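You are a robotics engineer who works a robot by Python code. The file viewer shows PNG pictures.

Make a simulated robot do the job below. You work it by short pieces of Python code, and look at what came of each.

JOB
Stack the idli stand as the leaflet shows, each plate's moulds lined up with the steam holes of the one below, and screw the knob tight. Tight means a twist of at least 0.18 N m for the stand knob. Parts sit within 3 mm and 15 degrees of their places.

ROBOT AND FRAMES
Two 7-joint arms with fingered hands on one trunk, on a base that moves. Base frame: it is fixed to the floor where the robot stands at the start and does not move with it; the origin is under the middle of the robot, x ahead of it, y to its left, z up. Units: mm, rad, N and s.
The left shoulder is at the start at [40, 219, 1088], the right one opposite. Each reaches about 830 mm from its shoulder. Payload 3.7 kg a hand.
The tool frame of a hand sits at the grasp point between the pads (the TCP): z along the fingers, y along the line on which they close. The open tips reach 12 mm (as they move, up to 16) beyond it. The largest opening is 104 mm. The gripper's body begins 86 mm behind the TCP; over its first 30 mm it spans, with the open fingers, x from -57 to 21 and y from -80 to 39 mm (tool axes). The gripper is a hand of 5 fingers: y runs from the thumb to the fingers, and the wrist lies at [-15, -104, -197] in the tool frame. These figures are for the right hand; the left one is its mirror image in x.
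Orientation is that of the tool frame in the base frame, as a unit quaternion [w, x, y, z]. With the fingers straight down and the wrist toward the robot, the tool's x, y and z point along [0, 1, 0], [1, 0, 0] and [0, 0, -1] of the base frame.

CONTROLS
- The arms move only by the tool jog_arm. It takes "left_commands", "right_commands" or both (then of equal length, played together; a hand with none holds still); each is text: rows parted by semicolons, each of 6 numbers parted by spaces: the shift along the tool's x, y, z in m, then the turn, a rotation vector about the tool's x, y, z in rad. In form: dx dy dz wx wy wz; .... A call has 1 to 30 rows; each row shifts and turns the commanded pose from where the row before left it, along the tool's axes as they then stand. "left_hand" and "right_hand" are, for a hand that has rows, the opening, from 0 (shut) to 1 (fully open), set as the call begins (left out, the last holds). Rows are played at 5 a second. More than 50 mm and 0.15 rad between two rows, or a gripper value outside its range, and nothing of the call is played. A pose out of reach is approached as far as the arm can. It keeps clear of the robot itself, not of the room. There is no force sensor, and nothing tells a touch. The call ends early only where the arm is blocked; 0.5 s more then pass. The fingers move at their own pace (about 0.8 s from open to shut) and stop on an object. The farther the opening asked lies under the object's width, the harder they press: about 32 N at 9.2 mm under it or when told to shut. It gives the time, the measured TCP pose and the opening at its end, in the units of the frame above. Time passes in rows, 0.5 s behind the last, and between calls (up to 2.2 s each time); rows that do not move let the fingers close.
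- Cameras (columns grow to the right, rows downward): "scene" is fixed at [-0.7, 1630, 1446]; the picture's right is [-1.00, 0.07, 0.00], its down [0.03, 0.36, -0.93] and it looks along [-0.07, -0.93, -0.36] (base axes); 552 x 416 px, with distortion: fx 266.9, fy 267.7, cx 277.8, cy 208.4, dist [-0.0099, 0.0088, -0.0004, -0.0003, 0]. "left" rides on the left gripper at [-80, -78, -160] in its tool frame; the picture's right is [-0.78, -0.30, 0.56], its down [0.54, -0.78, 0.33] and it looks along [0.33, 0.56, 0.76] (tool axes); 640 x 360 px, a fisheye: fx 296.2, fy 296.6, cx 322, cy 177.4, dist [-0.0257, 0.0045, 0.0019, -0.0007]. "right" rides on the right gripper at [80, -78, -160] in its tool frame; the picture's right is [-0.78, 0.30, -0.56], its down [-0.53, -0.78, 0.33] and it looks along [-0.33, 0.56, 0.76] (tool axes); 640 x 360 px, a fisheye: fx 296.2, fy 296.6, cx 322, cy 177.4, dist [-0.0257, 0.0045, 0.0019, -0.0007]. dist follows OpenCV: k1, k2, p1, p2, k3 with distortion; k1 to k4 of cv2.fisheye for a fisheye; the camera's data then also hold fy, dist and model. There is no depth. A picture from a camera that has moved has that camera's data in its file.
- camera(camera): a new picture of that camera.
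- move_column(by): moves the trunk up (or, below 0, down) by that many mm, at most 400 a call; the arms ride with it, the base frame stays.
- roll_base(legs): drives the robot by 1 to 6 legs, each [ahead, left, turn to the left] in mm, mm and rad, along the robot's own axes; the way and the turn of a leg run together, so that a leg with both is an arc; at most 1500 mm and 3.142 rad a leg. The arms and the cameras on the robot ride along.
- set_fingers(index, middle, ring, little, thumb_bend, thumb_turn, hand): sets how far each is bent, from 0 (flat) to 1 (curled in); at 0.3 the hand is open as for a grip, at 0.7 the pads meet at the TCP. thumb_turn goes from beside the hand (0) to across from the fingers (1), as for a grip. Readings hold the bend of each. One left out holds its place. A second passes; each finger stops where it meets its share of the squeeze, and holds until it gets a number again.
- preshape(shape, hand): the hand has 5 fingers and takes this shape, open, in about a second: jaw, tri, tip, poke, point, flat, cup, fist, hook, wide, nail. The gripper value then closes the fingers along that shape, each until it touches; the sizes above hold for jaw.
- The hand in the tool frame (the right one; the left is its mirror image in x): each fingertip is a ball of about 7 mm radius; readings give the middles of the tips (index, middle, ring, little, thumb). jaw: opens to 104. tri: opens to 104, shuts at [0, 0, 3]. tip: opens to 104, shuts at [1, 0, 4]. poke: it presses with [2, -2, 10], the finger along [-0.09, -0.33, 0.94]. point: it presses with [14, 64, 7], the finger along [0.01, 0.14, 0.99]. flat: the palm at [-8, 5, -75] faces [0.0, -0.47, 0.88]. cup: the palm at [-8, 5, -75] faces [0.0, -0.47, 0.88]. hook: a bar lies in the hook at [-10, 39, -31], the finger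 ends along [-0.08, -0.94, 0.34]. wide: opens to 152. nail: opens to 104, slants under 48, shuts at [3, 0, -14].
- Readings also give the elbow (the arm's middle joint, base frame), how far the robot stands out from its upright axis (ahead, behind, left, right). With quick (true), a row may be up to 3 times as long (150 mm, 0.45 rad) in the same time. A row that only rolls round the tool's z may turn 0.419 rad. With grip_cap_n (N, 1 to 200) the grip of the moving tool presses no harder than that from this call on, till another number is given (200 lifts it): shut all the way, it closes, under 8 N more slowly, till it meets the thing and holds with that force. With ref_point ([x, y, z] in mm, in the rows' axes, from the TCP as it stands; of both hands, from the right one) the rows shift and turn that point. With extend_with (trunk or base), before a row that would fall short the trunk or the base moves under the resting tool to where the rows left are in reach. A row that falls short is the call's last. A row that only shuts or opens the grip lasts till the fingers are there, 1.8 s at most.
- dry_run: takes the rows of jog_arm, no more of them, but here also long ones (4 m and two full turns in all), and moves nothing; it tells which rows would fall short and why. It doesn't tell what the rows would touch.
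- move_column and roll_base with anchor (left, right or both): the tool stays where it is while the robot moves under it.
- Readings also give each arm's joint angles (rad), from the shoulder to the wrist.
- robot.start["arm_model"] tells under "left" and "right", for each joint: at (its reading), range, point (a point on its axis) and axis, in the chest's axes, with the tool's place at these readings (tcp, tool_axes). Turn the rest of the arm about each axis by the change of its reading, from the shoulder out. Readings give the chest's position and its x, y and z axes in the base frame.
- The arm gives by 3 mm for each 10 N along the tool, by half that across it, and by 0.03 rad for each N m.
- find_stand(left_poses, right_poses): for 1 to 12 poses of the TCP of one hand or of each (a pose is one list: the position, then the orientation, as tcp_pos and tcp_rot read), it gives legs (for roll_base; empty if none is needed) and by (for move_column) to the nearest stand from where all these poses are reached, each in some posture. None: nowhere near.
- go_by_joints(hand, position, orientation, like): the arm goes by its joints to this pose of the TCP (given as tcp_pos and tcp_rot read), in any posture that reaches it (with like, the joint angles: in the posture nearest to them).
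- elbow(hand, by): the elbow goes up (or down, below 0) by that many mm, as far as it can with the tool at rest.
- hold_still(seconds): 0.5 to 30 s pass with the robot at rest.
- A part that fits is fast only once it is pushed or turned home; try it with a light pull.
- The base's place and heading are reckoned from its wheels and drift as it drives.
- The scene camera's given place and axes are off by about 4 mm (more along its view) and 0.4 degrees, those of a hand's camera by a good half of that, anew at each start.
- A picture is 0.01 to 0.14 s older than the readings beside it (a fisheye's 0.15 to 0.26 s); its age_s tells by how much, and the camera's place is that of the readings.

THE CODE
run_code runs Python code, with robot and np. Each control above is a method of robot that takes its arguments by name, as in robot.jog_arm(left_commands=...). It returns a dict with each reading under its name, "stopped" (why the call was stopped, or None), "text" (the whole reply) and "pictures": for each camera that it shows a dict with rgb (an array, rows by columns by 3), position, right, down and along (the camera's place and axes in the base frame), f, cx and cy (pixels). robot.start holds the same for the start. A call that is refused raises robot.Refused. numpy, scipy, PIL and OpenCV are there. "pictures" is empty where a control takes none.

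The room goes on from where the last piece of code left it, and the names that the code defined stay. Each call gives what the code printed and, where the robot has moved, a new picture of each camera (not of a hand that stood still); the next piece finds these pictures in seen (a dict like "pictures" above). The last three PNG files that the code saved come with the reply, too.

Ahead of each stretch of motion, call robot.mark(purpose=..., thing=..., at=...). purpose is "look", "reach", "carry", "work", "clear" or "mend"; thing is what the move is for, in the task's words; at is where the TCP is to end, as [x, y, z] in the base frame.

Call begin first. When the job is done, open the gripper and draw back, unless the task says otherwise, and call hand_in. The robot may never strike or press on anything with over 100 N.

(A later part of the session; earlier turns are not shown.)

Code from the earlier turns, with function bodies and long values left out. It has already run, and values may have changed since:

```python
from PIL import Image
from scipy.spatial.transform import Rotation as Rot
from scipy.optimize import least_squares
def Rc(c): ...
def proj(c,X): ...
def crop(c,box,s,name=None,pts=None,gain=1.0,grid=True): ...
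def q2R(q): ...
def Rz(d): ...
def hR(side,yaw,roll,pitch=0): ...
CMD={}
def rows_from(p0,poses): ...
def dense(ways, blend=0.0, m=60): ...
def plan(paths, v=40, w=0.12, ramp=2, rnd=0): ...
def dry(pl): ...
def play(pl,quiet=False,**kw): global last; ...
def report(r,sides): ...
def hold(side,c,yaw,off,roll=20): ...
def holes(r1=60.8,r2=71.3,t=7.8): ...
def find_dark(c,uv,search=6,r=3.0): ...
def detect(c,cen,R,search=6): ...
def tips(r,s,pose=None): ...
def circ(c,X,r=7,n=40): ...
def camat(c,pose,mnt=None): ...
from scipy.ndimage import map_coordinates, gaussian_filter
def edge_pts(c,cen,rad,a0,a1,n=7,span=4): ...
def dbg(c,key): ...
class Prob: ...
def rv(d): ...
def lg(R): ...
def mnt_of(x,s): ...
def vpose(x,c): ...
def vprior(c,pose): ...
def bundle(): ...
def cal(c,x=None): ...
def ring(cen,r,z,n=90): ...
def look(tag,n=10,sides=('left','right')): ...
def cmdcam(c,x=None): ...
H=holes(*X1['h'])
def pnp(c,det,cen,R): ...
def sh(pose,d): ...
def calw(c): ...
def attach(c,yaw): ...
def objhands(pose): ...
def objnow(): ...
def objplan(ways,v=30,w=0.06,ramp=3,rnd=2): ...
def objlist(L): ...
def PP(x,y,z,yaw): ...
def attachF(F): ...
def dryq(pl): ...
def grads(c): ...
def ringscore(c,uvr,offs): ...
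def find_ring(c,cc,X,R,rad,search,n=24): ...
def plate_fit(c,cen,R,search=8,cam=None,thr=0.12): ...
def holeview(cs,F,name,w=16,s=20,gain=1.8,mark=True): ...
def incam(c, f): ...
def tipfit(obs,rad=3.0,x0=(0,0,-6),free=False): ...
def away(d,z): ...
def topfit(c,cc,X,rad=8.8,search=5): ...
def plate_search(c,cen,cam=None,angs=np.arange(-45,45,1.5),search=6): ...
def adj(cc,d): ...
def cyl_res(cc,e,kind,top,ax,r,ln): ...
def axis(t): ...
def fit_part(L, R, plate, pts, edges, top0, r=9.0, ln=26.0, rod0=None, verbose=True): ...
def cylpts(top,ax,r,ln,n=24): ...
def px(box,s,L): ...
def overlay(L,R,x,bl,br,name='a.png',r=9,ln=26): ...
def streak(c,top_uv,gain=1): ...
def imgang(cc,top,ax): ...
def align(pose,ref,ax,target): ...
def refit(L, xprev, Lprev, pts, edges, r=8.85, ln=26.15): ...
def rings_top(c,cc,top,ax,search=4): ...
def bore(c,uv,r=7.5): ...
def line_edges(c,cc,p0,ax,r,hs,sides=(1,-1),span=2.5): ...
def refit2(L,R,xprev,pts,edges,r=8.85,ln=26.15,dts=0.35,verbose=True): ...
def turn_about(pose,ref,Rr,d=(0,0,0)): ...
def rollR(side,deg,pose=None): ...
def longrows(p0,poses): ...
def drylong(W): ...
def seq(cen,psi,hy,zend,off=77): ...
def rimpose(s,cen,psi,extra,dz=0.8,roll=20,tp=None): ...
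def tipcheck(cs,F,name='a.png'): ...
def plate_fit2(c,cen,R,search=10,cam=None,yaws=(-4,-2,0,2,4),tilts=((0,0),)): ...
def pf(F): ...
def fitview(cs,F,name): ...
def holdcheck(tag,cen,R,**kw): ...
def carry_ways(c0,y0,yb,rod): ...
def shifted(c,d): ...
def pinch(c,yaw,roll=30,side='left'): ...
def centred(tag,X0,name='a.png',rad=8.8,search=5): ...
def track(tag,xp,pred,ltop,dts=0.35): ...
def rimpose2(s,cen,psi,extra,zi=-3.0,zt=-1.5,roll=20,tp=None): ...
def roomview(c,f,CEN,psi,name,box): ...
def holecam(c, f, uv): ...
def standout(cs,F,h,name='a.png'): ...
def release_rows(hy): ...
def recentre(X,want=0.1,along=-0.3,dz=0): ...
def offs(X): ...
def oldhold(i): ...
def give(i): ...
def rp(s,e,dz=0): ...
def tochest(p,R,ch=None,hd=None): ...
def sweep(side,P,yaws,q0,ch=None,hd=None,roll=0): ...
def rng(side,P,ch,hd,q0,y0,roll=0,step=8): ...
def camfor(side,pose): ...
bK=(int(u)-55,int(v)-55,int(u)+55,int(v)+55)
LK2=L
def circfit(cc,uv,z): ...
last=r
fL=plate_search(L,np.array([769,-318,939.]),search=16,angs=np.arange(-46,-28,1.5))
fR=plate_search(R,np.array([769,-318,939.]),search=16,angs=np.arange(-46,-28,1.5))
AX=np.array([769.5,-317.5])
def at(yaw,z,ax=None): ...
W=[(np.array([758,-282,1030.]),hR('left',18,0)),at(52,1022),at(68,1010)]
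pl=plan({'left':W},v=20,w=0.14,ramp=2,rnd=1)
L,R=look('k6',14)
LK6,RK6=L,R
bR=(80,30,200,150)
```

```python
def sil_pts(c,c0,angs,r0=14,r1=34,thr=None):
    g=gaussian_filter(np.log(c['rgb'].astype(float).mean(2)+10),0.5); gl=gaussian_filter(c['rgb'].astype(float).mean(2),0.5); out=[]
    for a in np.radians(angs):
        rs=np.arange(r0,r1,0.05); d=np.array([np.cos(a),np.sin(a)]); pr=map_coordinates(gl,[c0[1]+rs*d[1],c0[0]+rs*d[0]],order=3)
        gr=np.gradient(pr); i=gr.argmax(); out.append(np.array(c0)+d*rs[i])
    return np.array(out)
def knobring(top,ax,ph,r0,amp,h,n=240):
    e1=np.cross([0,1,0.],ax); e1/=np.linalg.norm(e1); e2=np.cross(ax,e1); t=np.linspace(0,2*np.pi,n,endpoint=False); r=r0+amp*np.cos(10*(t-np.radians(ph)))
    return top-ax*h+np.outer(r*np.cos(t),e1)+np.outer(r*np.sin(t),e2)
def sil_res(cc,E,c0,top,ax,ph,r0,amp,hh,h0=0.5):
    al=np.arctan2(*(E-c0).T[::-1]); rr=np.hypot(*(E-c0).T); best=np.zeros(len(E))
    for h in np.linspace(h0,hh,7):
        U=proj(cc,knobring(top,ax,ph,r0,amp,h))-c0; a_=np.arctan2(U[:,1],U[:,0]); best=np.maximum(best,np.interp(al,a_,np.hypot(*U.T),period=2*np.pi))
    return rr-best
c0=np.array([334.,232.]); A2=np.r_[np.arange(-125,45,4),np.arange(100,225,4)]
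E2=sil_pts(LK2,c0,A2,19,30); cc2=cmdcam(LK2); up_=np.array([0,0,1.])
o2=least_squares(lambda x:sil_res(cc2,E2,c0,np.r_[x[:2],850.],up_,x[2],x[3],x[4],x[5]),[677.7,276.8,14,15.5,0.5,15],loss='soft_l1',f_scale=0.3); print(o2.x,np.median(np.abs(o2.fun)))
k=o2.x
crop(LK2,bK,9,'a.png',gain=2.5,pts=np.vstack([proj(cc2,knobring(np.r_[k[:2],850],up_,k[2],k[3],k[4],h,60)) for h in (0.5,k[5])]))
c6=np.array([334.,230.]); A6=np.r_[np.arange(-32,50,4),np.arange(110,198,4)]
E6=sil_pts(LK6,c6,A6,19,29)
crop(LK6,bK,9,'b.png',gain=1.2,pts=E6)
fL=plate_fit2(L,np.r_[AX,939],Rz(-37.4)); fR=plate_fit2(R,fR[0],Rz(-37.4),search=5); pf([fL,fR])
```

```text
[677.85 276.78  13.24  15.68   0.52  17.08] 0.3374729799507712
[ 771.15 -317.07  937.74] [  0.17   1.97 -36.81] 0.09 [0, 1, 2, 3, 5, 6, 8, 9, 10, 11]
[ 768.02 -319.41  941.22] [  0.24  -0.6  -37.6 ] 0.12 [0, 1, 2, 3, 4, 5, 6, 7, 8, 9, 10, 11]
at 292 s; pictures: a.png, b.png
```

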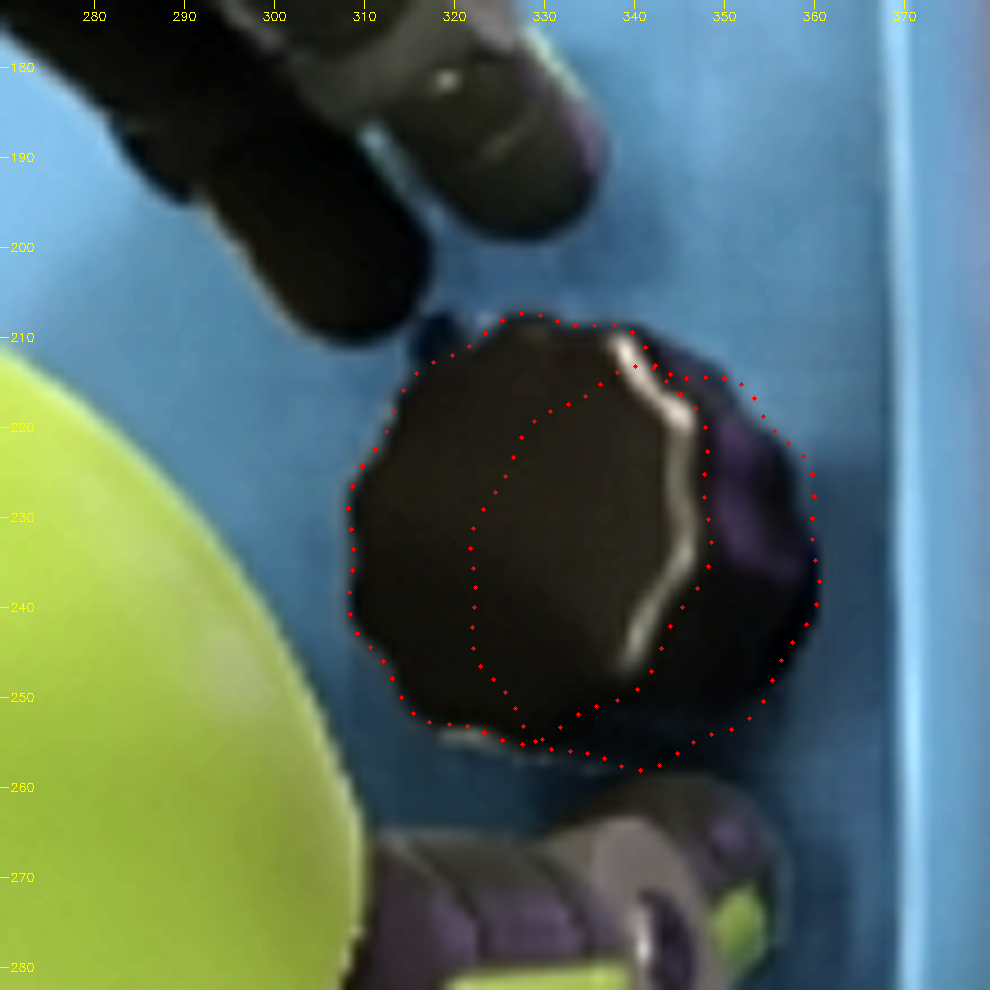

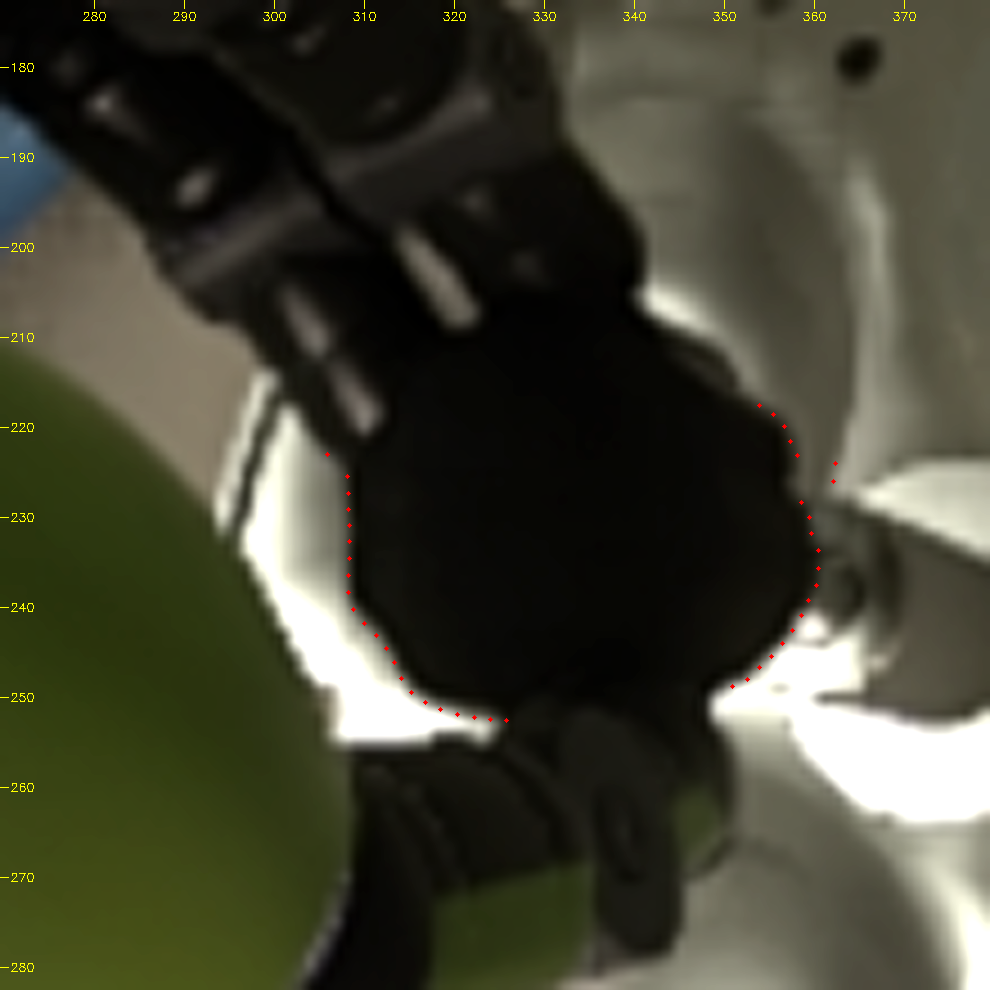

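```python
print('read rot err',np.degrees(Rot.from_matrix(q2R(last['left_tcp_rot'])@CMD['left'][1].T).as_rotvec()))
def sil_res2(cc,E,c0,top,ax,ph,S):
    al=np.arctan2(*(E-c0).T[::-1]); rr=np.hypot(*(E-c0).T); best=np.zeros(len(E))
    rings=[knobring(top,ax,ph,S['r0'],S['amp'],h,160) for h in np.linspace(0.6,S['hh'],5)]
    for X_ in rings:
        U=proj(cc,X_)-c0; best=np.maximum(best,np.interp(al,np.arctan2(U[:,1],U[:,0]),np.hypot(*U.T),period=2*np.pi))
    U=proj(cc,knobring(top,ax,0,S['rs'],0,S['ln'],160))-c0; a_=np.arctan2(U[:,1],U[:,0]); r_=np.hypot(*U.T)
    m=U.mean(0); far=((U-m)@(U/np.maximum(r_,1e-6)[:,None]).T).diagonal()>0; far&=(np.abs(a_)<1.3)
    if far.sum()>3:
        o=np.argsort(a_[far]); best=np.maximum(best,np.interp(al,a_[far][o],r_[far][o],left=0,right=0))
    return rr-best
def dark_edges(c,P0,N,span=3):
    gl=gaussian_filter(np.sqrt(c['rgb'].astype(float).mean(2)),0.5); out=[]
    for p,nn in zip(P0,N):
        nn=np.array(nn,float); nn/=np.linalg.norm(nn); rs=np.arange(-span,span,0.05); pr=map_coordinates(gl**2,[p[1]+rs*nn[1],p[0]+rs*nn[0]],order=3); out.append(p+nn*rs[np.gradient(pr).argmax()])
    return np.array(out)
sideR=np.vstack([dark_edges(R,px(bR,9,[(630,505),(645,535),(660,565)]),[(0.88,-0.47)]*3),dark_edges(R,px(bR,9,[(418,640),(435,668),(452,697)]),[(-0.85,0.52)]*3)])
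botR=dark_edges(R,px(bR,9,[(655,635),(635,657),(520,728),(545,716)]),[(0.75,0.66),(0.7,0.7),(0.35,0.93),(0.45,0.9)],2)
topR=dark_edges(R,px(bR,9,[(350,310),(390,283),(430,262),(470,243)]),[(-0.55,-0.83)]*4)
E6b=np.delete(E6,[4,5,len(E6)-1],0)
crop(R,bR,9,'a.png',gain=2.0,pts=np.vstack([sideR,botR,topR]))
def knobfit(L,R,fL,fR,E6,c6,sideR,botR,S0=None,verbose=True):
    cl,cr=cmdcam(L),cmdcam(R); det={'left':fL[3],'right':fR[3]}
    pr=Prob(); pr.add('dr',np.zeros(6),[5]*3+[.5]*3); pr.add('dl',np.zeros(6),[1e-3]*3+[2.]*3); pr.add('pl',np.r_[fL[0],-37.4]); pr.add('pt',[0,0],0.4)
    pr.add('top',L['cmd'][0]+[0,0,2]); pr.add('tilt',[0,0],10); pr.add('ph',13.2+np.degrees(np.arctan2(L['cmd'][1][1,1],L['cmd'][1][0,1]))+75,4)
    pr.add('S',[15.68,.52,13.5,10,26] if S0 is None else S0,[.3,.1,2,1,1.5] if S0 is None else 0.03); pr.add('k2',[677.85,276.78,850,13.2],[5,5,2,3])
    def fun(x,dbg=False):
        C={'left':adj(cl,x['dl']),'right':adj(cr,x['dr'])}; res=[]; ax=axis(x['tilt']); S=dict(zip(('r0','amp','hh','rs','ln'),x['S']))
        for s,d in det.items():
            X=x['pl'][:3]+H[list(d)]@(rv(np.r_[x['pt'],0])@Rz(x['pl'][3])).T
            res.append((proj(C[s],X)-np.array(list(d.values()))).ravel()/0.2)
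        res.append(np.clip(sil_res2(C['left'],E6,c6,x['top'],ax,x['ph'][0],S),-2,2)/0.4)
        res.append(np.clip(sil_res2(cc2,E2,c0,x['k2'][:3],up_,x['k2'][3],S),-1.5,1.5)/0.6)
        res.append(cyl_res(C['right'],sideR,'side',x['top'],ax,S['rs'],S['ln'])/0.25)
        res.append(cyl_res(C['right'],botR,'bot',x['top'],ax,S['rs'],S['ln'])/0.25)
        if dbg:
            for q in res[2:]: print((q*0.3).round(1))
        return np.concatenate(res)
    x,sd,o=pr.solve(fun)
    if verbose:
        fun(x,True)
        for k in x: print(k,x[k],sd[k])
    x['ax']=axis(x['tilt']); x['bot']=x['top']-x['ax']*x['S'][4]; x['C']={'left':adj(cl,x['dl']),'right':adj(cr,x['dr'])}
    x['rod']=x['pl'][:3]+(rv(np.r_[x['pt'],0])@np.array([0,0,40.5]))
    print('rod-bottom',x['rod']-x['bot'],'tilt',x['tilt']); return x
def knobover(L,R,x,name='b.png'):
    S=x['S']; P_=np.vstack([knobring(x['top'],x['ax'],x['ph'][0],S[0],S[1],h,40) for h in (0.6,S[2])]+[knobring(x['top'],x['ax'],0,S[3],0,S[4],24),ring(x['rod'],3,x['rod'][2],12),ring(x['rod'],9,x['rod'][2]-12.35,24),ring(x['rod'],9,x['rod'][2]-38.5,24)])
    Image.fromarray(np.hstack([crop(c,b,8,gain=1.8,pts=proj(x['C'][c['side']],P_)) for c,b in ((L,(290,175,400,285)),(R,(85,50,195,160)))])).save(name)
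xk=knobfit(L,R,fL,fR,E6b,c6,sideR,botR); knobover(L,R,xk)
```

```text
read rot err [-0.13 -0.09 -0.26]
[-0.1  0.   0.  -0.   1.5 -0.1 -0.  -0.3  0.1  0.1  0.1 -0.2 -0.2 -0.3 -0.3 -0.3 -0.1  0.2 -0.2 -0.2  0.   0.1  0.2  0.2 -0.2 -0.1 -0.  -0.  -0.
 -0.1 -0.1 -0.1 -0.1 -0.   0.1  0.2  0.2 -0.  -0.2  0. ]
[ 0.8  0.8 -0.1  0.1 -0.  -0.1 -0.2  0.  -0.2 -0.1 -0.1 -0.8 -0.8 -0.8  0.1  0.1  0.1  0.1  0.2  0.  -0.1 -0.1 -0.   0.   0.1  0.  -0.1  0.2  0.2
  0.3 -0.1 -0.1  0.1 -0.  -0.1 -0.   0.1 -0.  -0.   0.   0.2  0.8  0.3  0.   0.3 -0.1 -0.2 -0.3 -0.2 -0.   0.1  0.   0.   0.  -0.2 -0.2 -0.1  0.
  0.   0.   0.1  0.1  0.1  0.2  0.1  0.1  0.1 -0.1 -0.1 -0.1  0.1 -0.   0.1  0.1  0.2]
[ 0.3  0.2  0.2 -0.1 -0.1 -0.1]
[0.2 0.1 0.2 0.1]
dr [12.67  1.37 -2.99 -0.08  0.54  0.13] [1.24 1.81 1.27 0.31 0.33 0.46]
dl [-0.   -0.    0.   -0.28 -1.74 -0.61] [0.   0.   0.   0.34 0.4  0.47]
pl [ 779.32 -317.86  936.38  -37.43] [1.87 1.37 0.7  0.46]
pt [ 0.06 -0.09] [0.31 0.32]
top [ 776.79 -319.71 1012.7 ] [1.42 1.03 0.7 ]
tilt [-1.47 -0.51] [0.75 0.93]
ph [156.22] [1.22]
S [15.54  0.53 12.83  9.5  28.44] [0.1  0.06 0.46 0.1  0.34]
k2 [675.72 277.85 853.12  12.89] [0.44 0.27 0.75 0.91]
rod-bottom [ 1.73  1.56 -7.39] tilt [-1.47 -0.51]
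at 292 s; pictures: a.png, b.png
```

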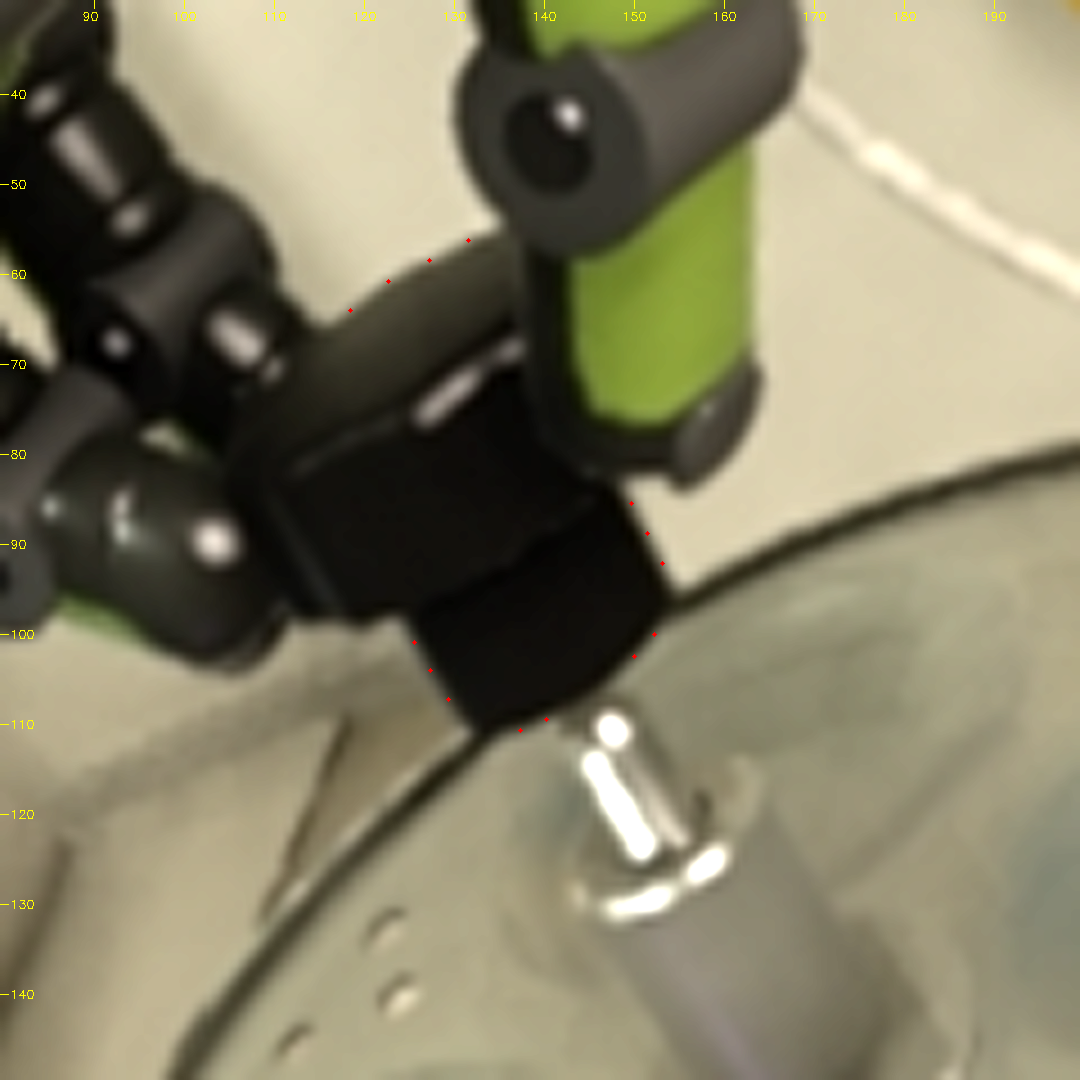

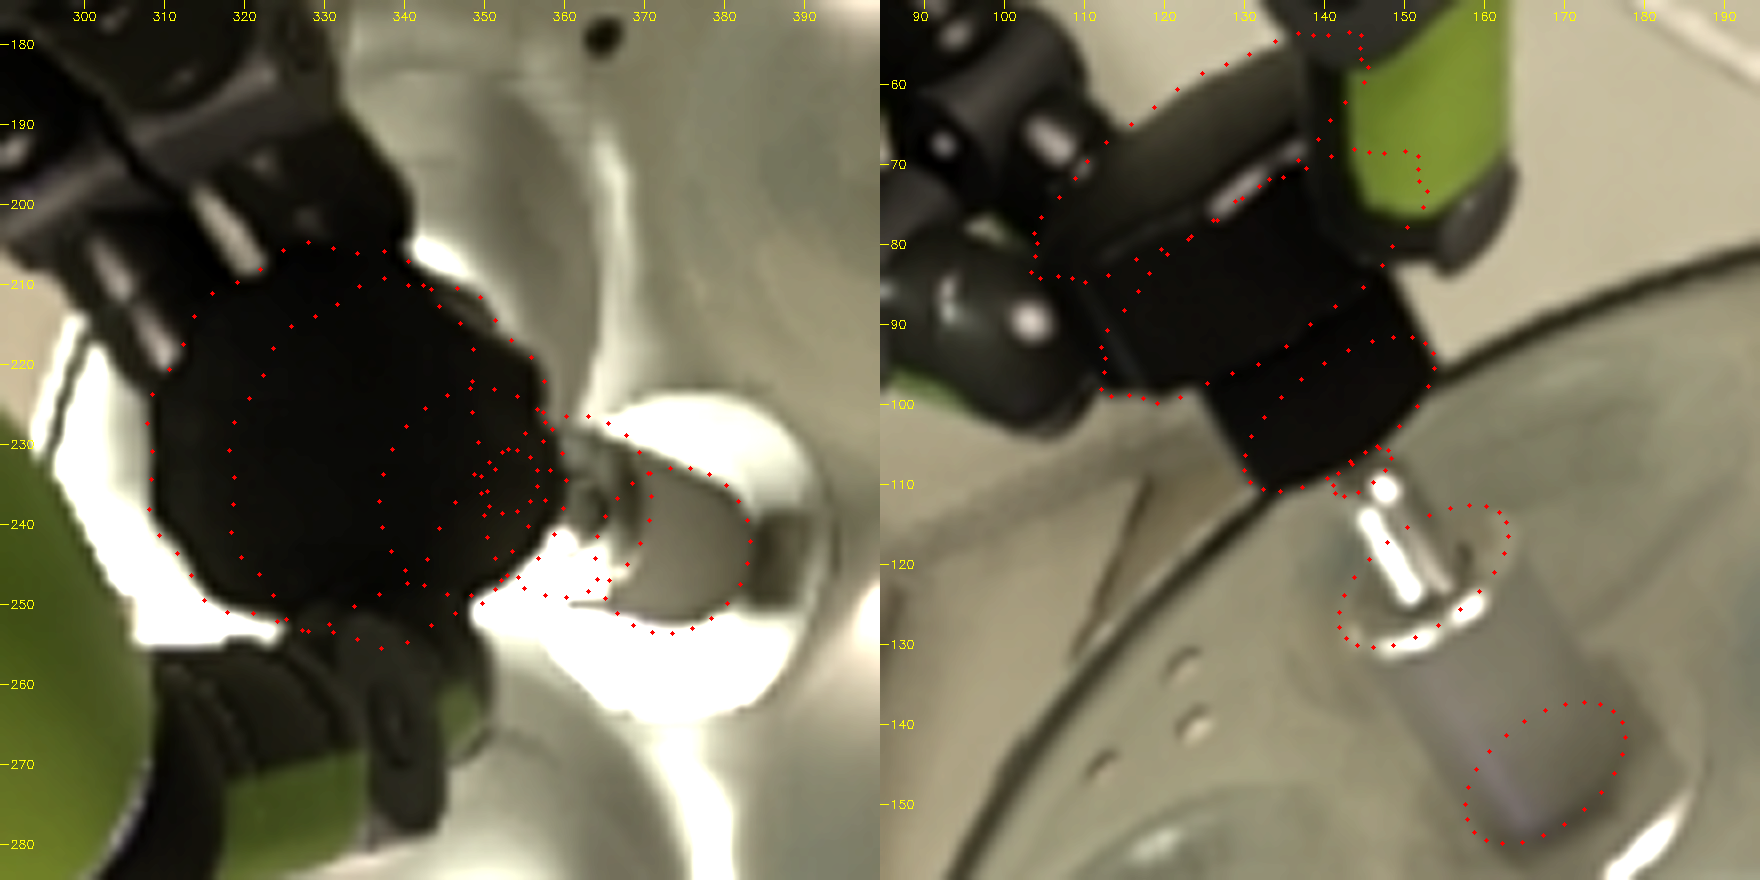

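```python
x=xk; P_=np.vstack([ring(x['rod'],9,x['rod'][2]-12.35,40),ring(x['rod'],9,x['rod'][2]-38.5,40),ring(x['rod'],4,x['rod'][2]-12.35,16)])
crop(L,(345,215,400,270),18,'a.png',gain=1.1,pts=proj(x['C']['left'],P_))
eS=line_edges(L,x['C']['left'],x['rod'],up_,9,(-22,-25,-28,-31,-34,-37),span=2.0); print(eS,cyl_res(x['C']['left'],eS,'side',x['rod'],up_,9,0))
eSr=line_edges(R,x['C']['right'],x['rod'],up_,9,(-16,-20,-24,-28,-32,-36),span=2.0); print(eSr,cyl_res(x['C']['right'],eSr,'side',x['rod'],up_,9,0))
im=crop(L,(280,120,500,360),5,'b.png',gain=1.1,pts=proj(x['C']['left'],np.vstack([ring(x['pl'][:3],90.3,x['pl'][2]+3.5-30*k,90) for k in (0,3)])))
```

```text
[[369.48 230.56]
 [361.35 249.14]
 [371.09 231.04]
 [362.51 250.9 ]
 [372.58 231.69]
 [364.21 250.95]
 [374.03 232.31]
 [365.77 251.27]
 [375.41 233.02]
 [367.31 251.57]
 [376.76 233.7 ]
 [368.78 251.96]] [-0.83 -0.91 -0.6   0.13 -0.52 -0.28 -0.44 -0.44 -0.45 -0.62 -0.45 -0.71]
[[163.69 118.38]
 [166.9  121.81]
 [169.12 125.69]
 [149.85 139.56]
 [171.31 129.5 ]
 [152.38 143.18]
 [154.54 146.95]
 [157.09 150.36]] [-0.74  0.06  0.06 -0.31  0.07 -0.39 -0.16 -0.32]
at 292 s; pictures: a.png, b.png
```

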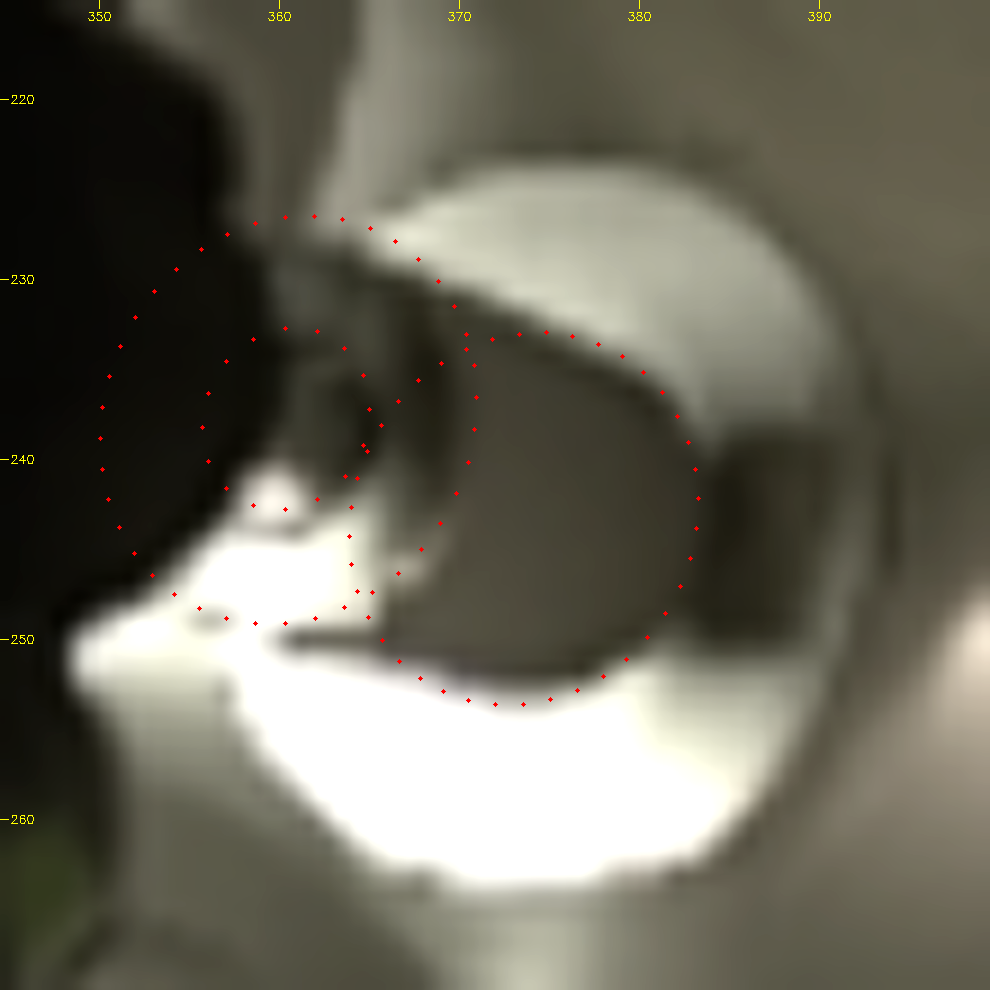

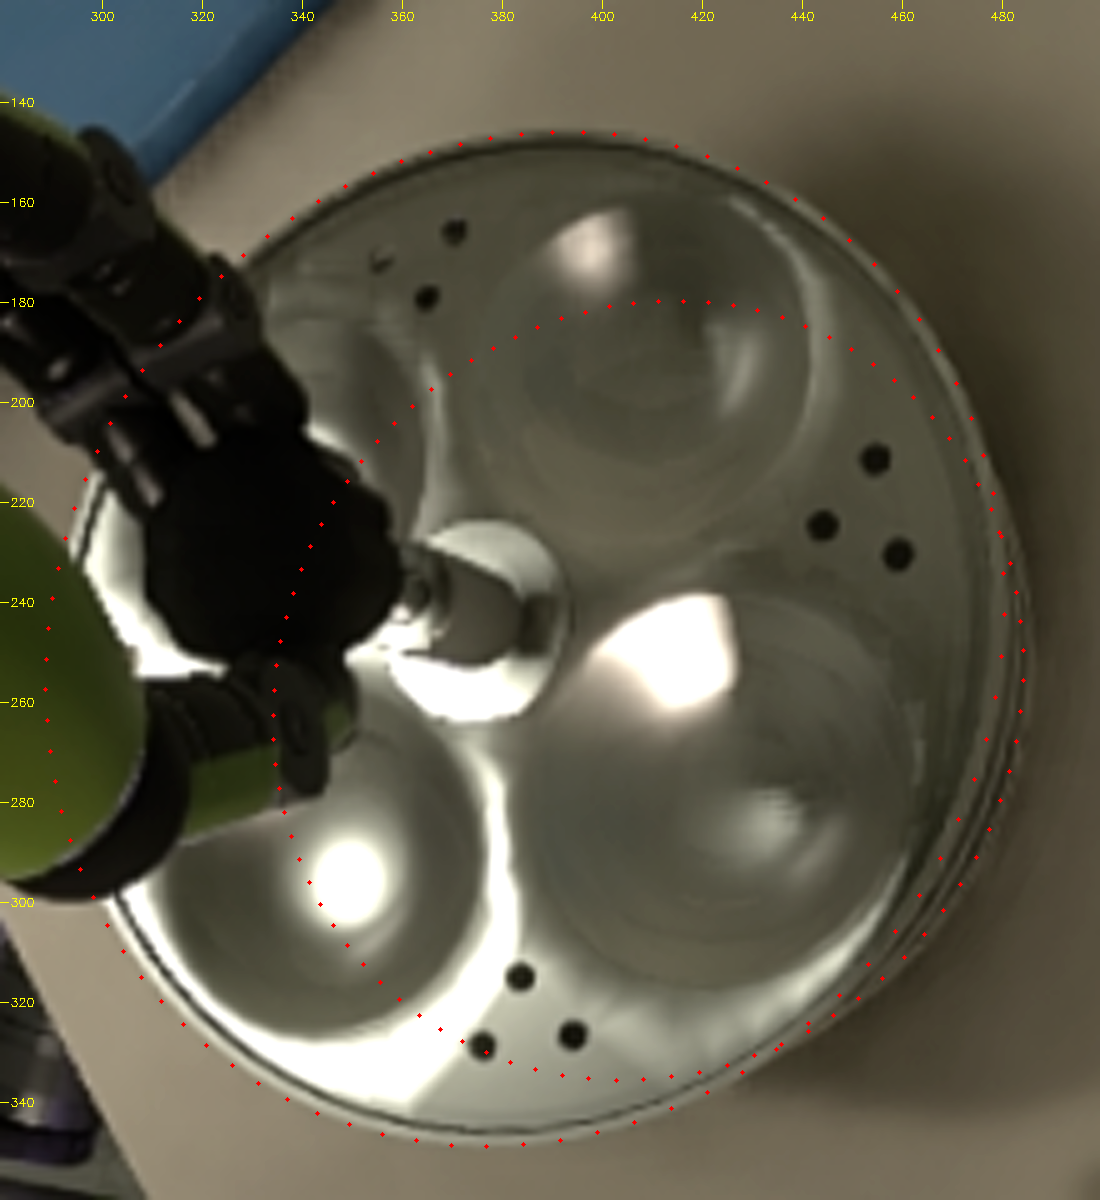

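```python
print({i:np.round(v,1).tolist() for i,v in fL[3].items()})
def realholes(c,f,keep):
    d={i:v for i,v in f[3].items() if keep(v)}; p,RR,e=pnp(cmdcam(c),d,f[0],f[1]); return p,RR,e,d
fL2=realholes(L,fL,lambda v:v[0]>345); pf([fL2])
xk=knobfit(L,R,fL2,fR,E6b,c6,sideR,botR); knobover(L,R,xk)
x=xk; print(cyl_res(x['C']['left'],eS,'side',x['rod'],up_,9,0))
```

```text
{0: [444.2, 224.7], 1: [454.7, 211.4], 2: [459.2, 230.6], 3: [364.9, 179.3], 5: [370.5, 166.3], 6: [314.2, 257.2], 8: [304.3, 251.1], 9: [383.6, 315.0], 10: [394.2, 326.6], 11: [376.1, 328.7]}
[ 771.12 -317.13  937.55] [  0.05   1.02 -36.93] 0.07 [0, 1, 2, 3, 5, 9, 10, 11]
[-0.1  0.   0.   0.   1.5 -0.1 -0.  -0.3  0.2  0.2  0.2 -0.1 -0.2 -0.3 -0.3 -0.2 -0.1  0.2 -0.2 -0.2  0.1  0.2  0.2  0.2 -0.2 -0.1 -0.  -0.  -0.
 -0.1 -0.1 -0.1 -0.1 -0.   0.1  0.3  0.2 -0.  -0.2  0. ]
[ 0.8  0.8 -0.1  0.1 -0.  -0.1 -0.2  0.  -0.2 -0.1 -0.1 -0.8 -0.8 -0.8  0.1  0.1  0.1  0.1  0.2  0.  -0.2 -0.2 -0.1  0.   0.1  0.  -0.1  0.1  0.1
  0.2 -0.1 -0.1  0.1 -0.  -0.1 -0.   0.1  0.  -0.   0.   0.2  0.8  0.3  0.   0.3 -0.1 -0.2 -0.3 -0.2 -0.   0.1  0.   0.   0.  -0.2 -0.2 -0.1 -0.
  0.   0.   0.1  0.1  0.1  0.2  0.1  0.1  0.  -0.1 -0.1 -0.1  0.1 -0.1  0.1  0.1  0.2]
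[ 0.1  0.2  0.2 -0.  -0.1 -0.1]
[0.1 0.  0.2 0.1]
dr [ 5.56  3.3  -1.72 -0.08  0.46  0.15] [2.02 1.93 1.33 0.3  0.32 0.46]
dl [-0.   -0.    0.    0.28 -0.14 -0.37] [0.   0.   0.   0.35 0.53 0.47]
pl [ 772.34 -315.84  937.94  -37.42] [2.42 1.42 0.81 0.47]
pt [ 0.01 -0.17] [0.3  0.32]
top [ 771.61 -317.44 1013.49] [1.85 1.16 0.72]
tilt [-0.07 -0.97] [0.81 0.91]
ph [156.6] [1.21]
S [15.65  0.54 12.99  9.61 28.5 ] [0.1  0.06 0.46 0.1  0.34]
k2 [676.35 277.5  852.1   12.93] [0.45 0.27 0.78 0.9 ]
rod-bottom [ 0.57  1.11 -6.56] tilt [-0.07 -0.97]
[-0.23 -1.48 -0.07 -0.37 -0.07 -0.72 -0.06 -0.82 -0.13 -0.93 -0.21 -0.96]
at 292 s; pictures: b.png
```

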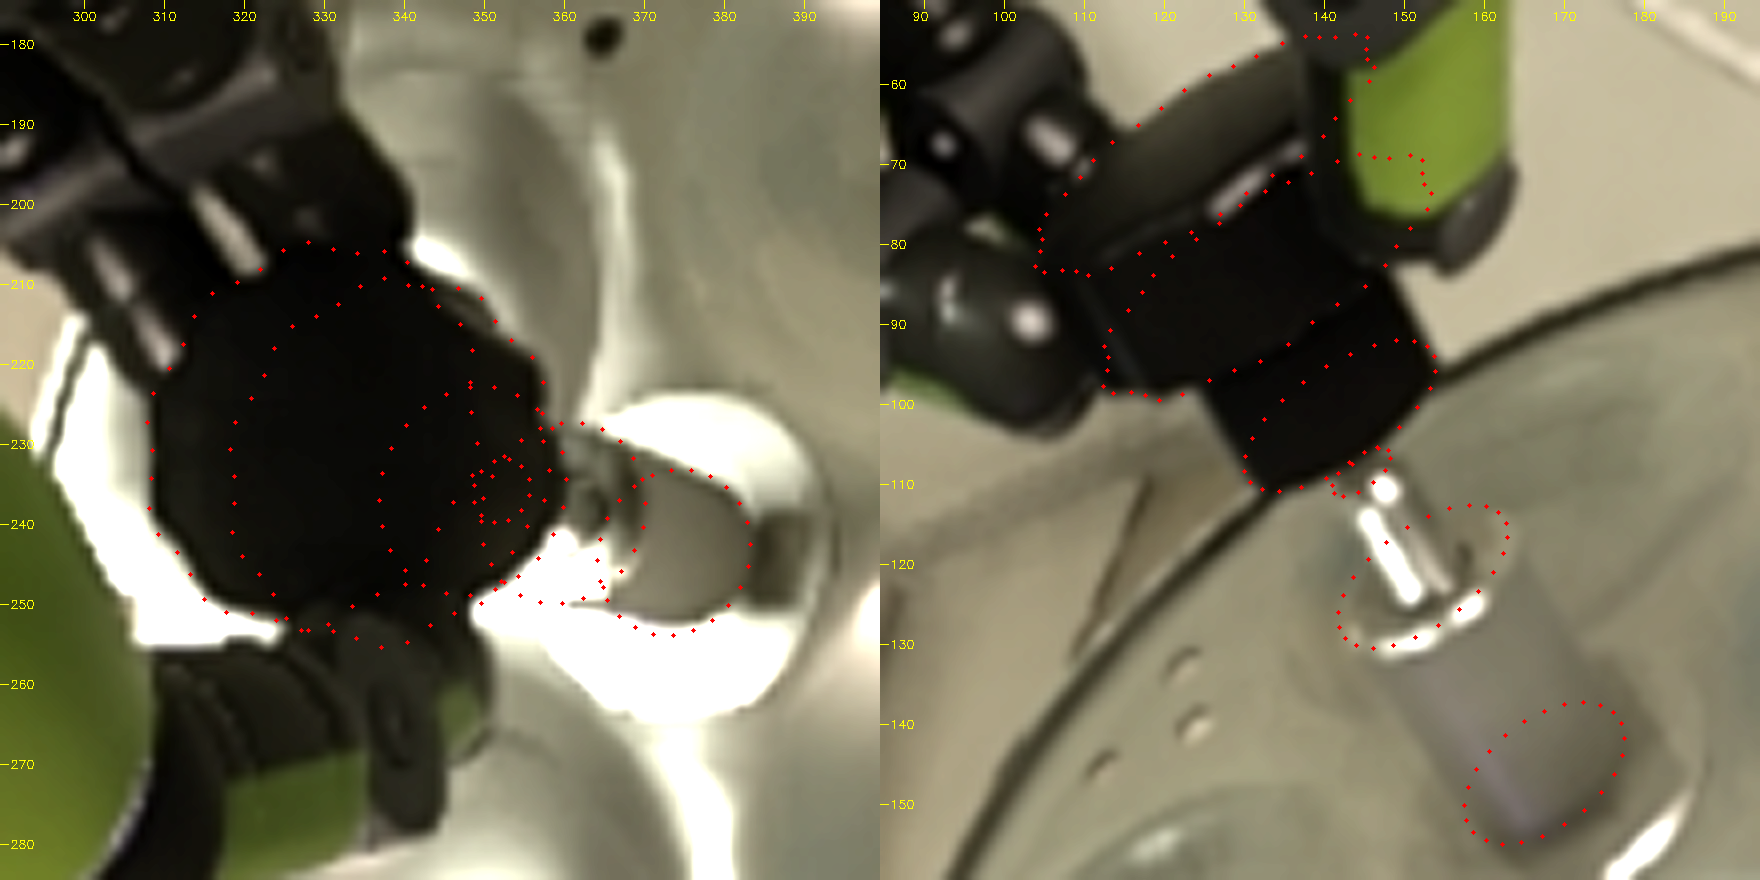

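```python
def intool(x,L,P):
    cl=x['C']['left']; c0_=cmdcam(L); Pw=c0_['position']+Rc(c0_).T@(Rc(cl)@(P-cl['position'])); return L['cmd'][1].T@(Pw-L['cmd'][0])
KT,KB=intool(xk,L,xk['top']),intool(xk,L,xk['bot']); print('knob top/bottom in tool',KT,KB)
SK=xk['S'].copy()
c=np.array([0.75,1.1,0])
T=sh(CMD['left'],c+[0,0,-5])
r=play({'left':[sh(CMD['left'],c*0.7+[0,0,-2]),sh(CMD['left'],c+[0,0,-4]),T,T,T]})
L,R=look('k7',14); LK7,RK7=L,R
crop(R,bR,9,'a.png',gain=2.0); crop(L,bK,9,'b.png',gain=1.5)
```

```text
knob top/bottom in tool [-1.38 -0.49 -3.09] [-1.22 -0.18 25.4 ]
left cmd [ 770.25 -316.4  1005.  ] read-cmd [-3.65 -1.9   2.2 ] w 23.7 q [1.754, 0.34, -2.007, 0.969, 1.686, -1.965, 2.742]
clock 294.9 chest [259.2, 14.7, 1211.3]
at 296 s; pictures: scene, left, a.png, b.png
```

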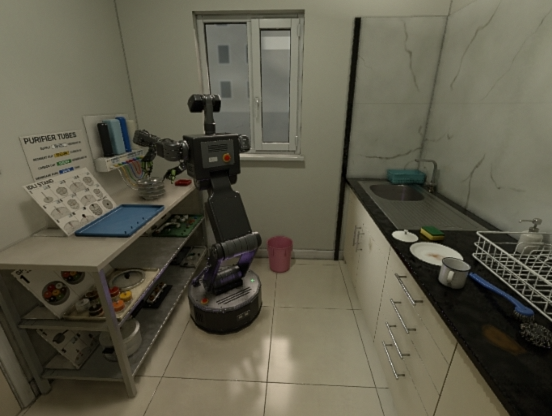

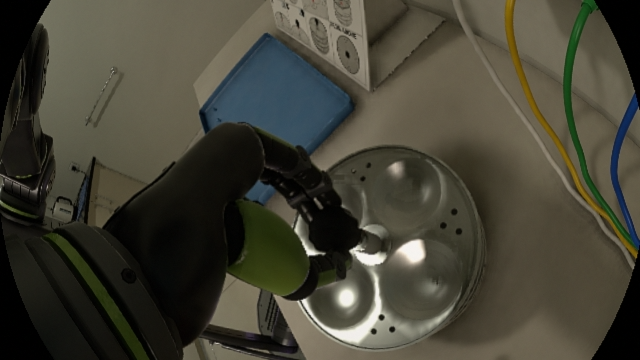

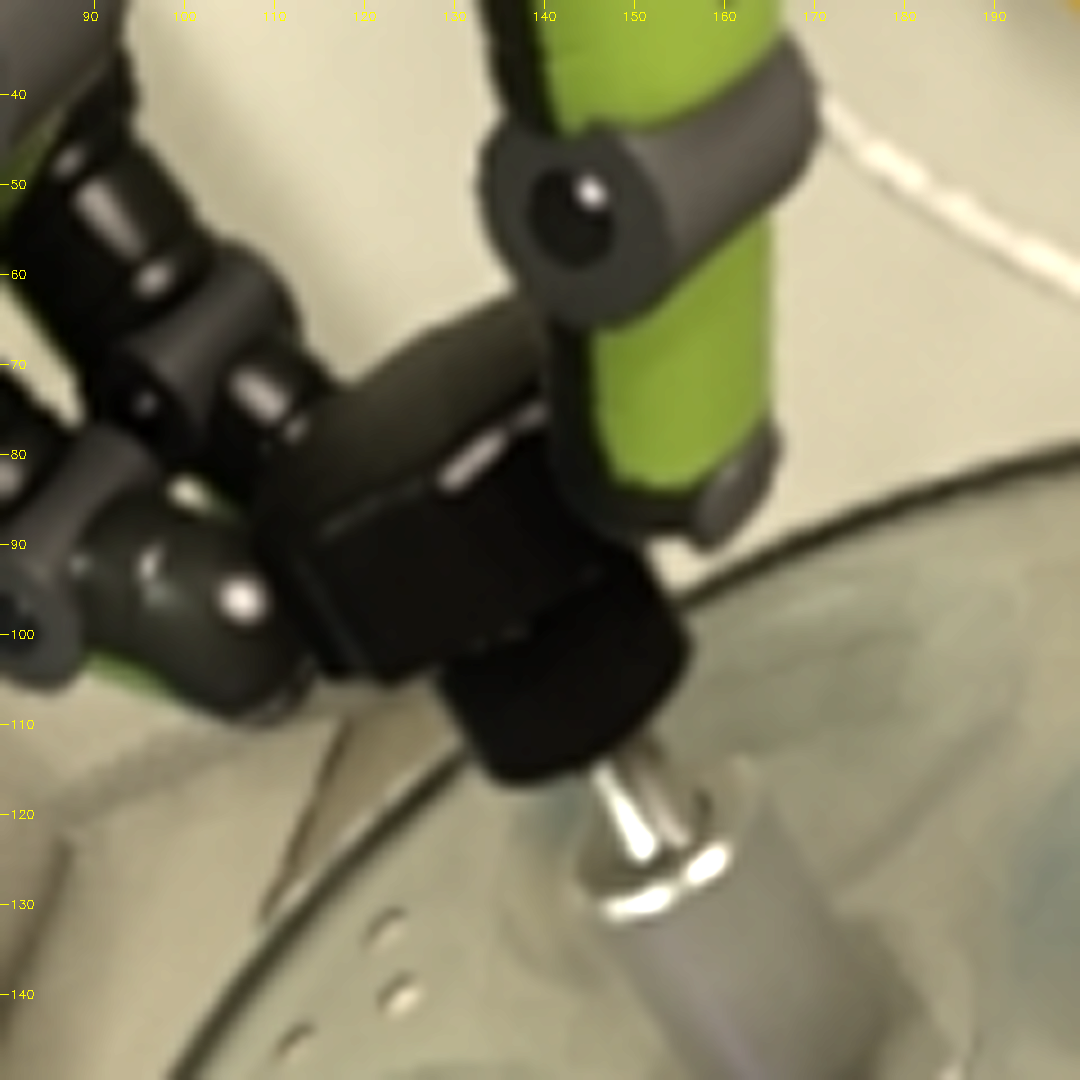

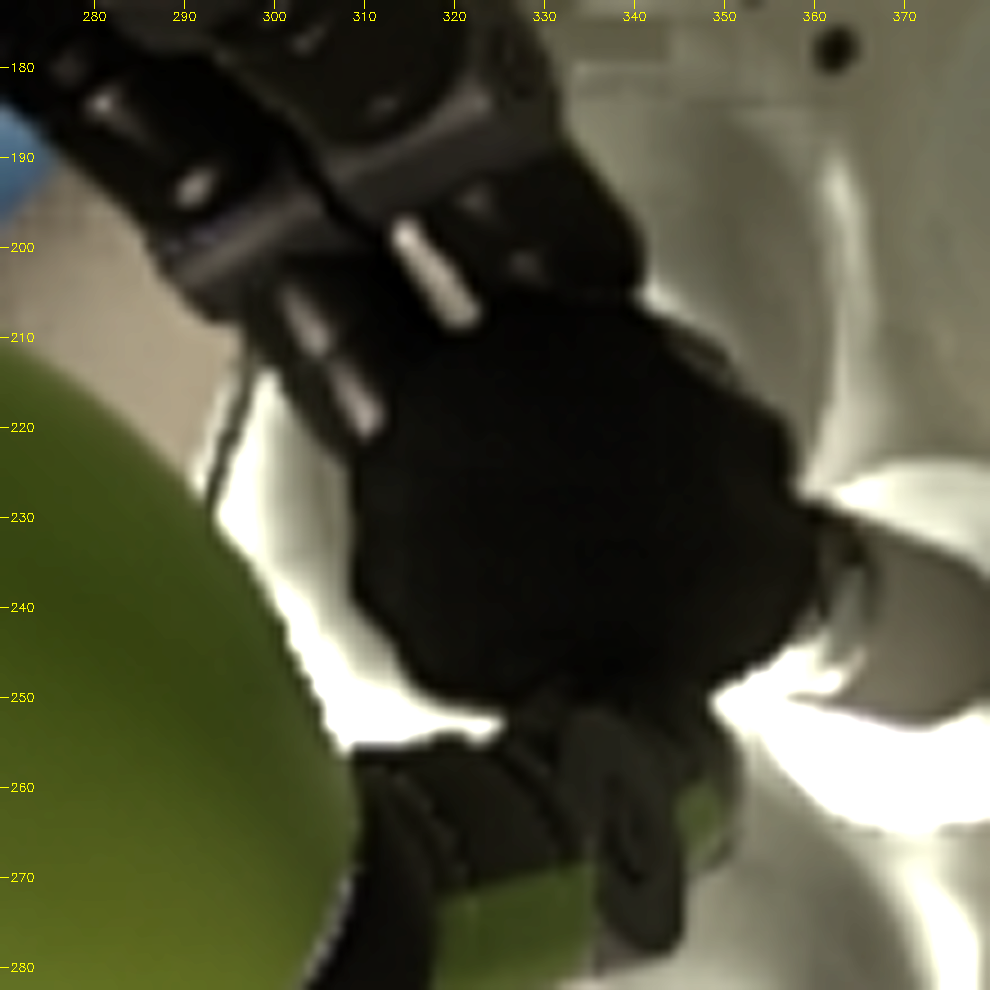

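```python
sideR=np.vstack([dark_edges(R,px(bR,9,[(655,570),(665,595),(682,625)]),[(0.88,-0.47)]*3,2),dark_edges(R,px(bR,9,[(443,698),(455,720),(480,760)]),[(-0.85,0.52)]*3,2)])
botR=dark_edges(R,px(bR,9,[(685,675),(665,705),(645,725),(575,772),(545,783),(520,786)]),[(0.9,0.4),(0.8,0.6),(0.7,0.7),(0.45,0.9),(0.25,0.96),(0,1)],2)
E7=sil_pts(L,c6,np.r_[np.arange(-32,-10,4),np.arange(20,50,4),np.arange(110,190,4)],19,29)
fL=realholes(L,plate_fit2(L,fL2[0],Rz(-37.2),search=4),lambda v:v[0]>345); fR=plate_fit2(R,fR[0],Rz(-37.4),search=3); pf([fL,fR])
xk=knobfit(L,R,fL,fR,E7,c6,sideR,botR,S0=SK); knobover(L,R,xk)
x=xk
eS=line_edges(L,x['C']['left'],x['rod'],up_,9,(-22,-25,-28,-31,-34,-37),span=2.0); print(cyl_res(x['C']['left'],eS,'side',x['rod'],up_,9,0))
eSr=line_edges(R,x['C']['right'],x['rod'],up_,9,(-16,-20,-24,-28,-32,-36),span=2.0); print(eSr,cyl_res(x['C']['right'],eSr,'side',x['rod'],up_,9,0))
crop(R,(125,90,175,140),20,'a.png',gain=1.8,pts=proj(x['C']['right'],np.vstack([ring(x['rod'],4,x['rod'][2]-z,16) for z in (6,12.35)]+[knobring(x['top'],x['ax'],0,SK[3],0,SK[4],30)])))
```

```text
[ 771.16 -316.71  938.02] [  0.06   0.69 -36.98] 0.11 [0, 1, 2, 3, 5, 9, 10, 11]
[ 768.02 -319.44  941.21] [  0.24  -0.62 -37.61] 0.12 [0, 1, 2, 3, 4, 5, 6, 7, 8, 9, 10, 11]
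[ 0.1  0.2 -0.1  1.5  0.2  0.7  1.1 -0.2 -0.3 -0.1  0.   0.1 -0.1 -0.5 -0.1  0.1  0.2  0.2  0.4 -0.2 -0.1  0.1  0.  -0.3 -0.1  0.  -0.1  0.1  0.1
  0.3  0.3  0.3  0.2  0. ]
[ 0.8  0.8 -0.1  0.1 -0.  -0.1 -0.2  0.  -0.2 -0.1 -0.1 -0.8 -0.8 -0.8  0.1  0.1  0.1  0.1  0.2  0.  -0.2 -0.2 -0.1  0.   0.1  0.  -0.1  0.1  0.1
  0.2 -0.1 -0.1  0.1 -0.  -0.1 -0.   0.1  0.  -0.   0.   0.2  0.8  0.3  0.   0.3 -0.1 -0.2 -0.3 -0.2 -0.   0.   0.   0.   0.  -0.2 -0.2 -0.1 -0.
  0.   0.   0.1  0.1  0.1  0.2  0.1  0.1  0.  -0.1 -0.1 -0.1  0.1 -0.   0.1  0.1  0.2]
[-0.   0.  -0.1 -0.1 -0.1 -0.1]
[-0.  -0.   0.   0.2  0.1  0.2]
dr [ 7.98  1.91 -2.17 -0.03  0.5   0.16] [1.99 1.92 1.34 0.31 0.33 0.46]
dl [-0.   -0.    0.   -0.17 -0.68 -0.43] [0.   0.   0.   0.36 0.54 0.47]
pl [ 774.62 -317.1   937.4   -37.43] [2.39 1.44 0.83 0.47]
pt [ 0.02 -0.15] [0.31 0.32]
top [ 774.37 -317.83 1007.52] [1.84 1.13 0.73]
tilt [ 0.21 -0.53] [1.2  0.75]
ph [155.99] [1.16]
S [15.66  0.54 13.    9.61 28.5 ] [0.03 0.03 0.03 0.03 0.03]
k2 [676.42 277.46 851.97  12.93] [0.32 0.2  0.53 0.88]
rod-bottom [ 0.25  0.45 -1.12] tilt [ 0.21 -0.53]
[-0.42 -0.27 -0.35 -0.35 -0.27 -0.51 -0.27 -0.76 -0.19 -0.85 -0.2  -0.86]
[[166.91 121.79]
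 [149.96 139.51]
 [171.43 129.44]
 [152.41 143.19]
 [154.66 146.9 ]
 [157.13 150.37]] [ 0.14 -0.46  0.22 -0.46 -0.32 -0.4 ]
at 296 s; pictures: b.png, a.png
```

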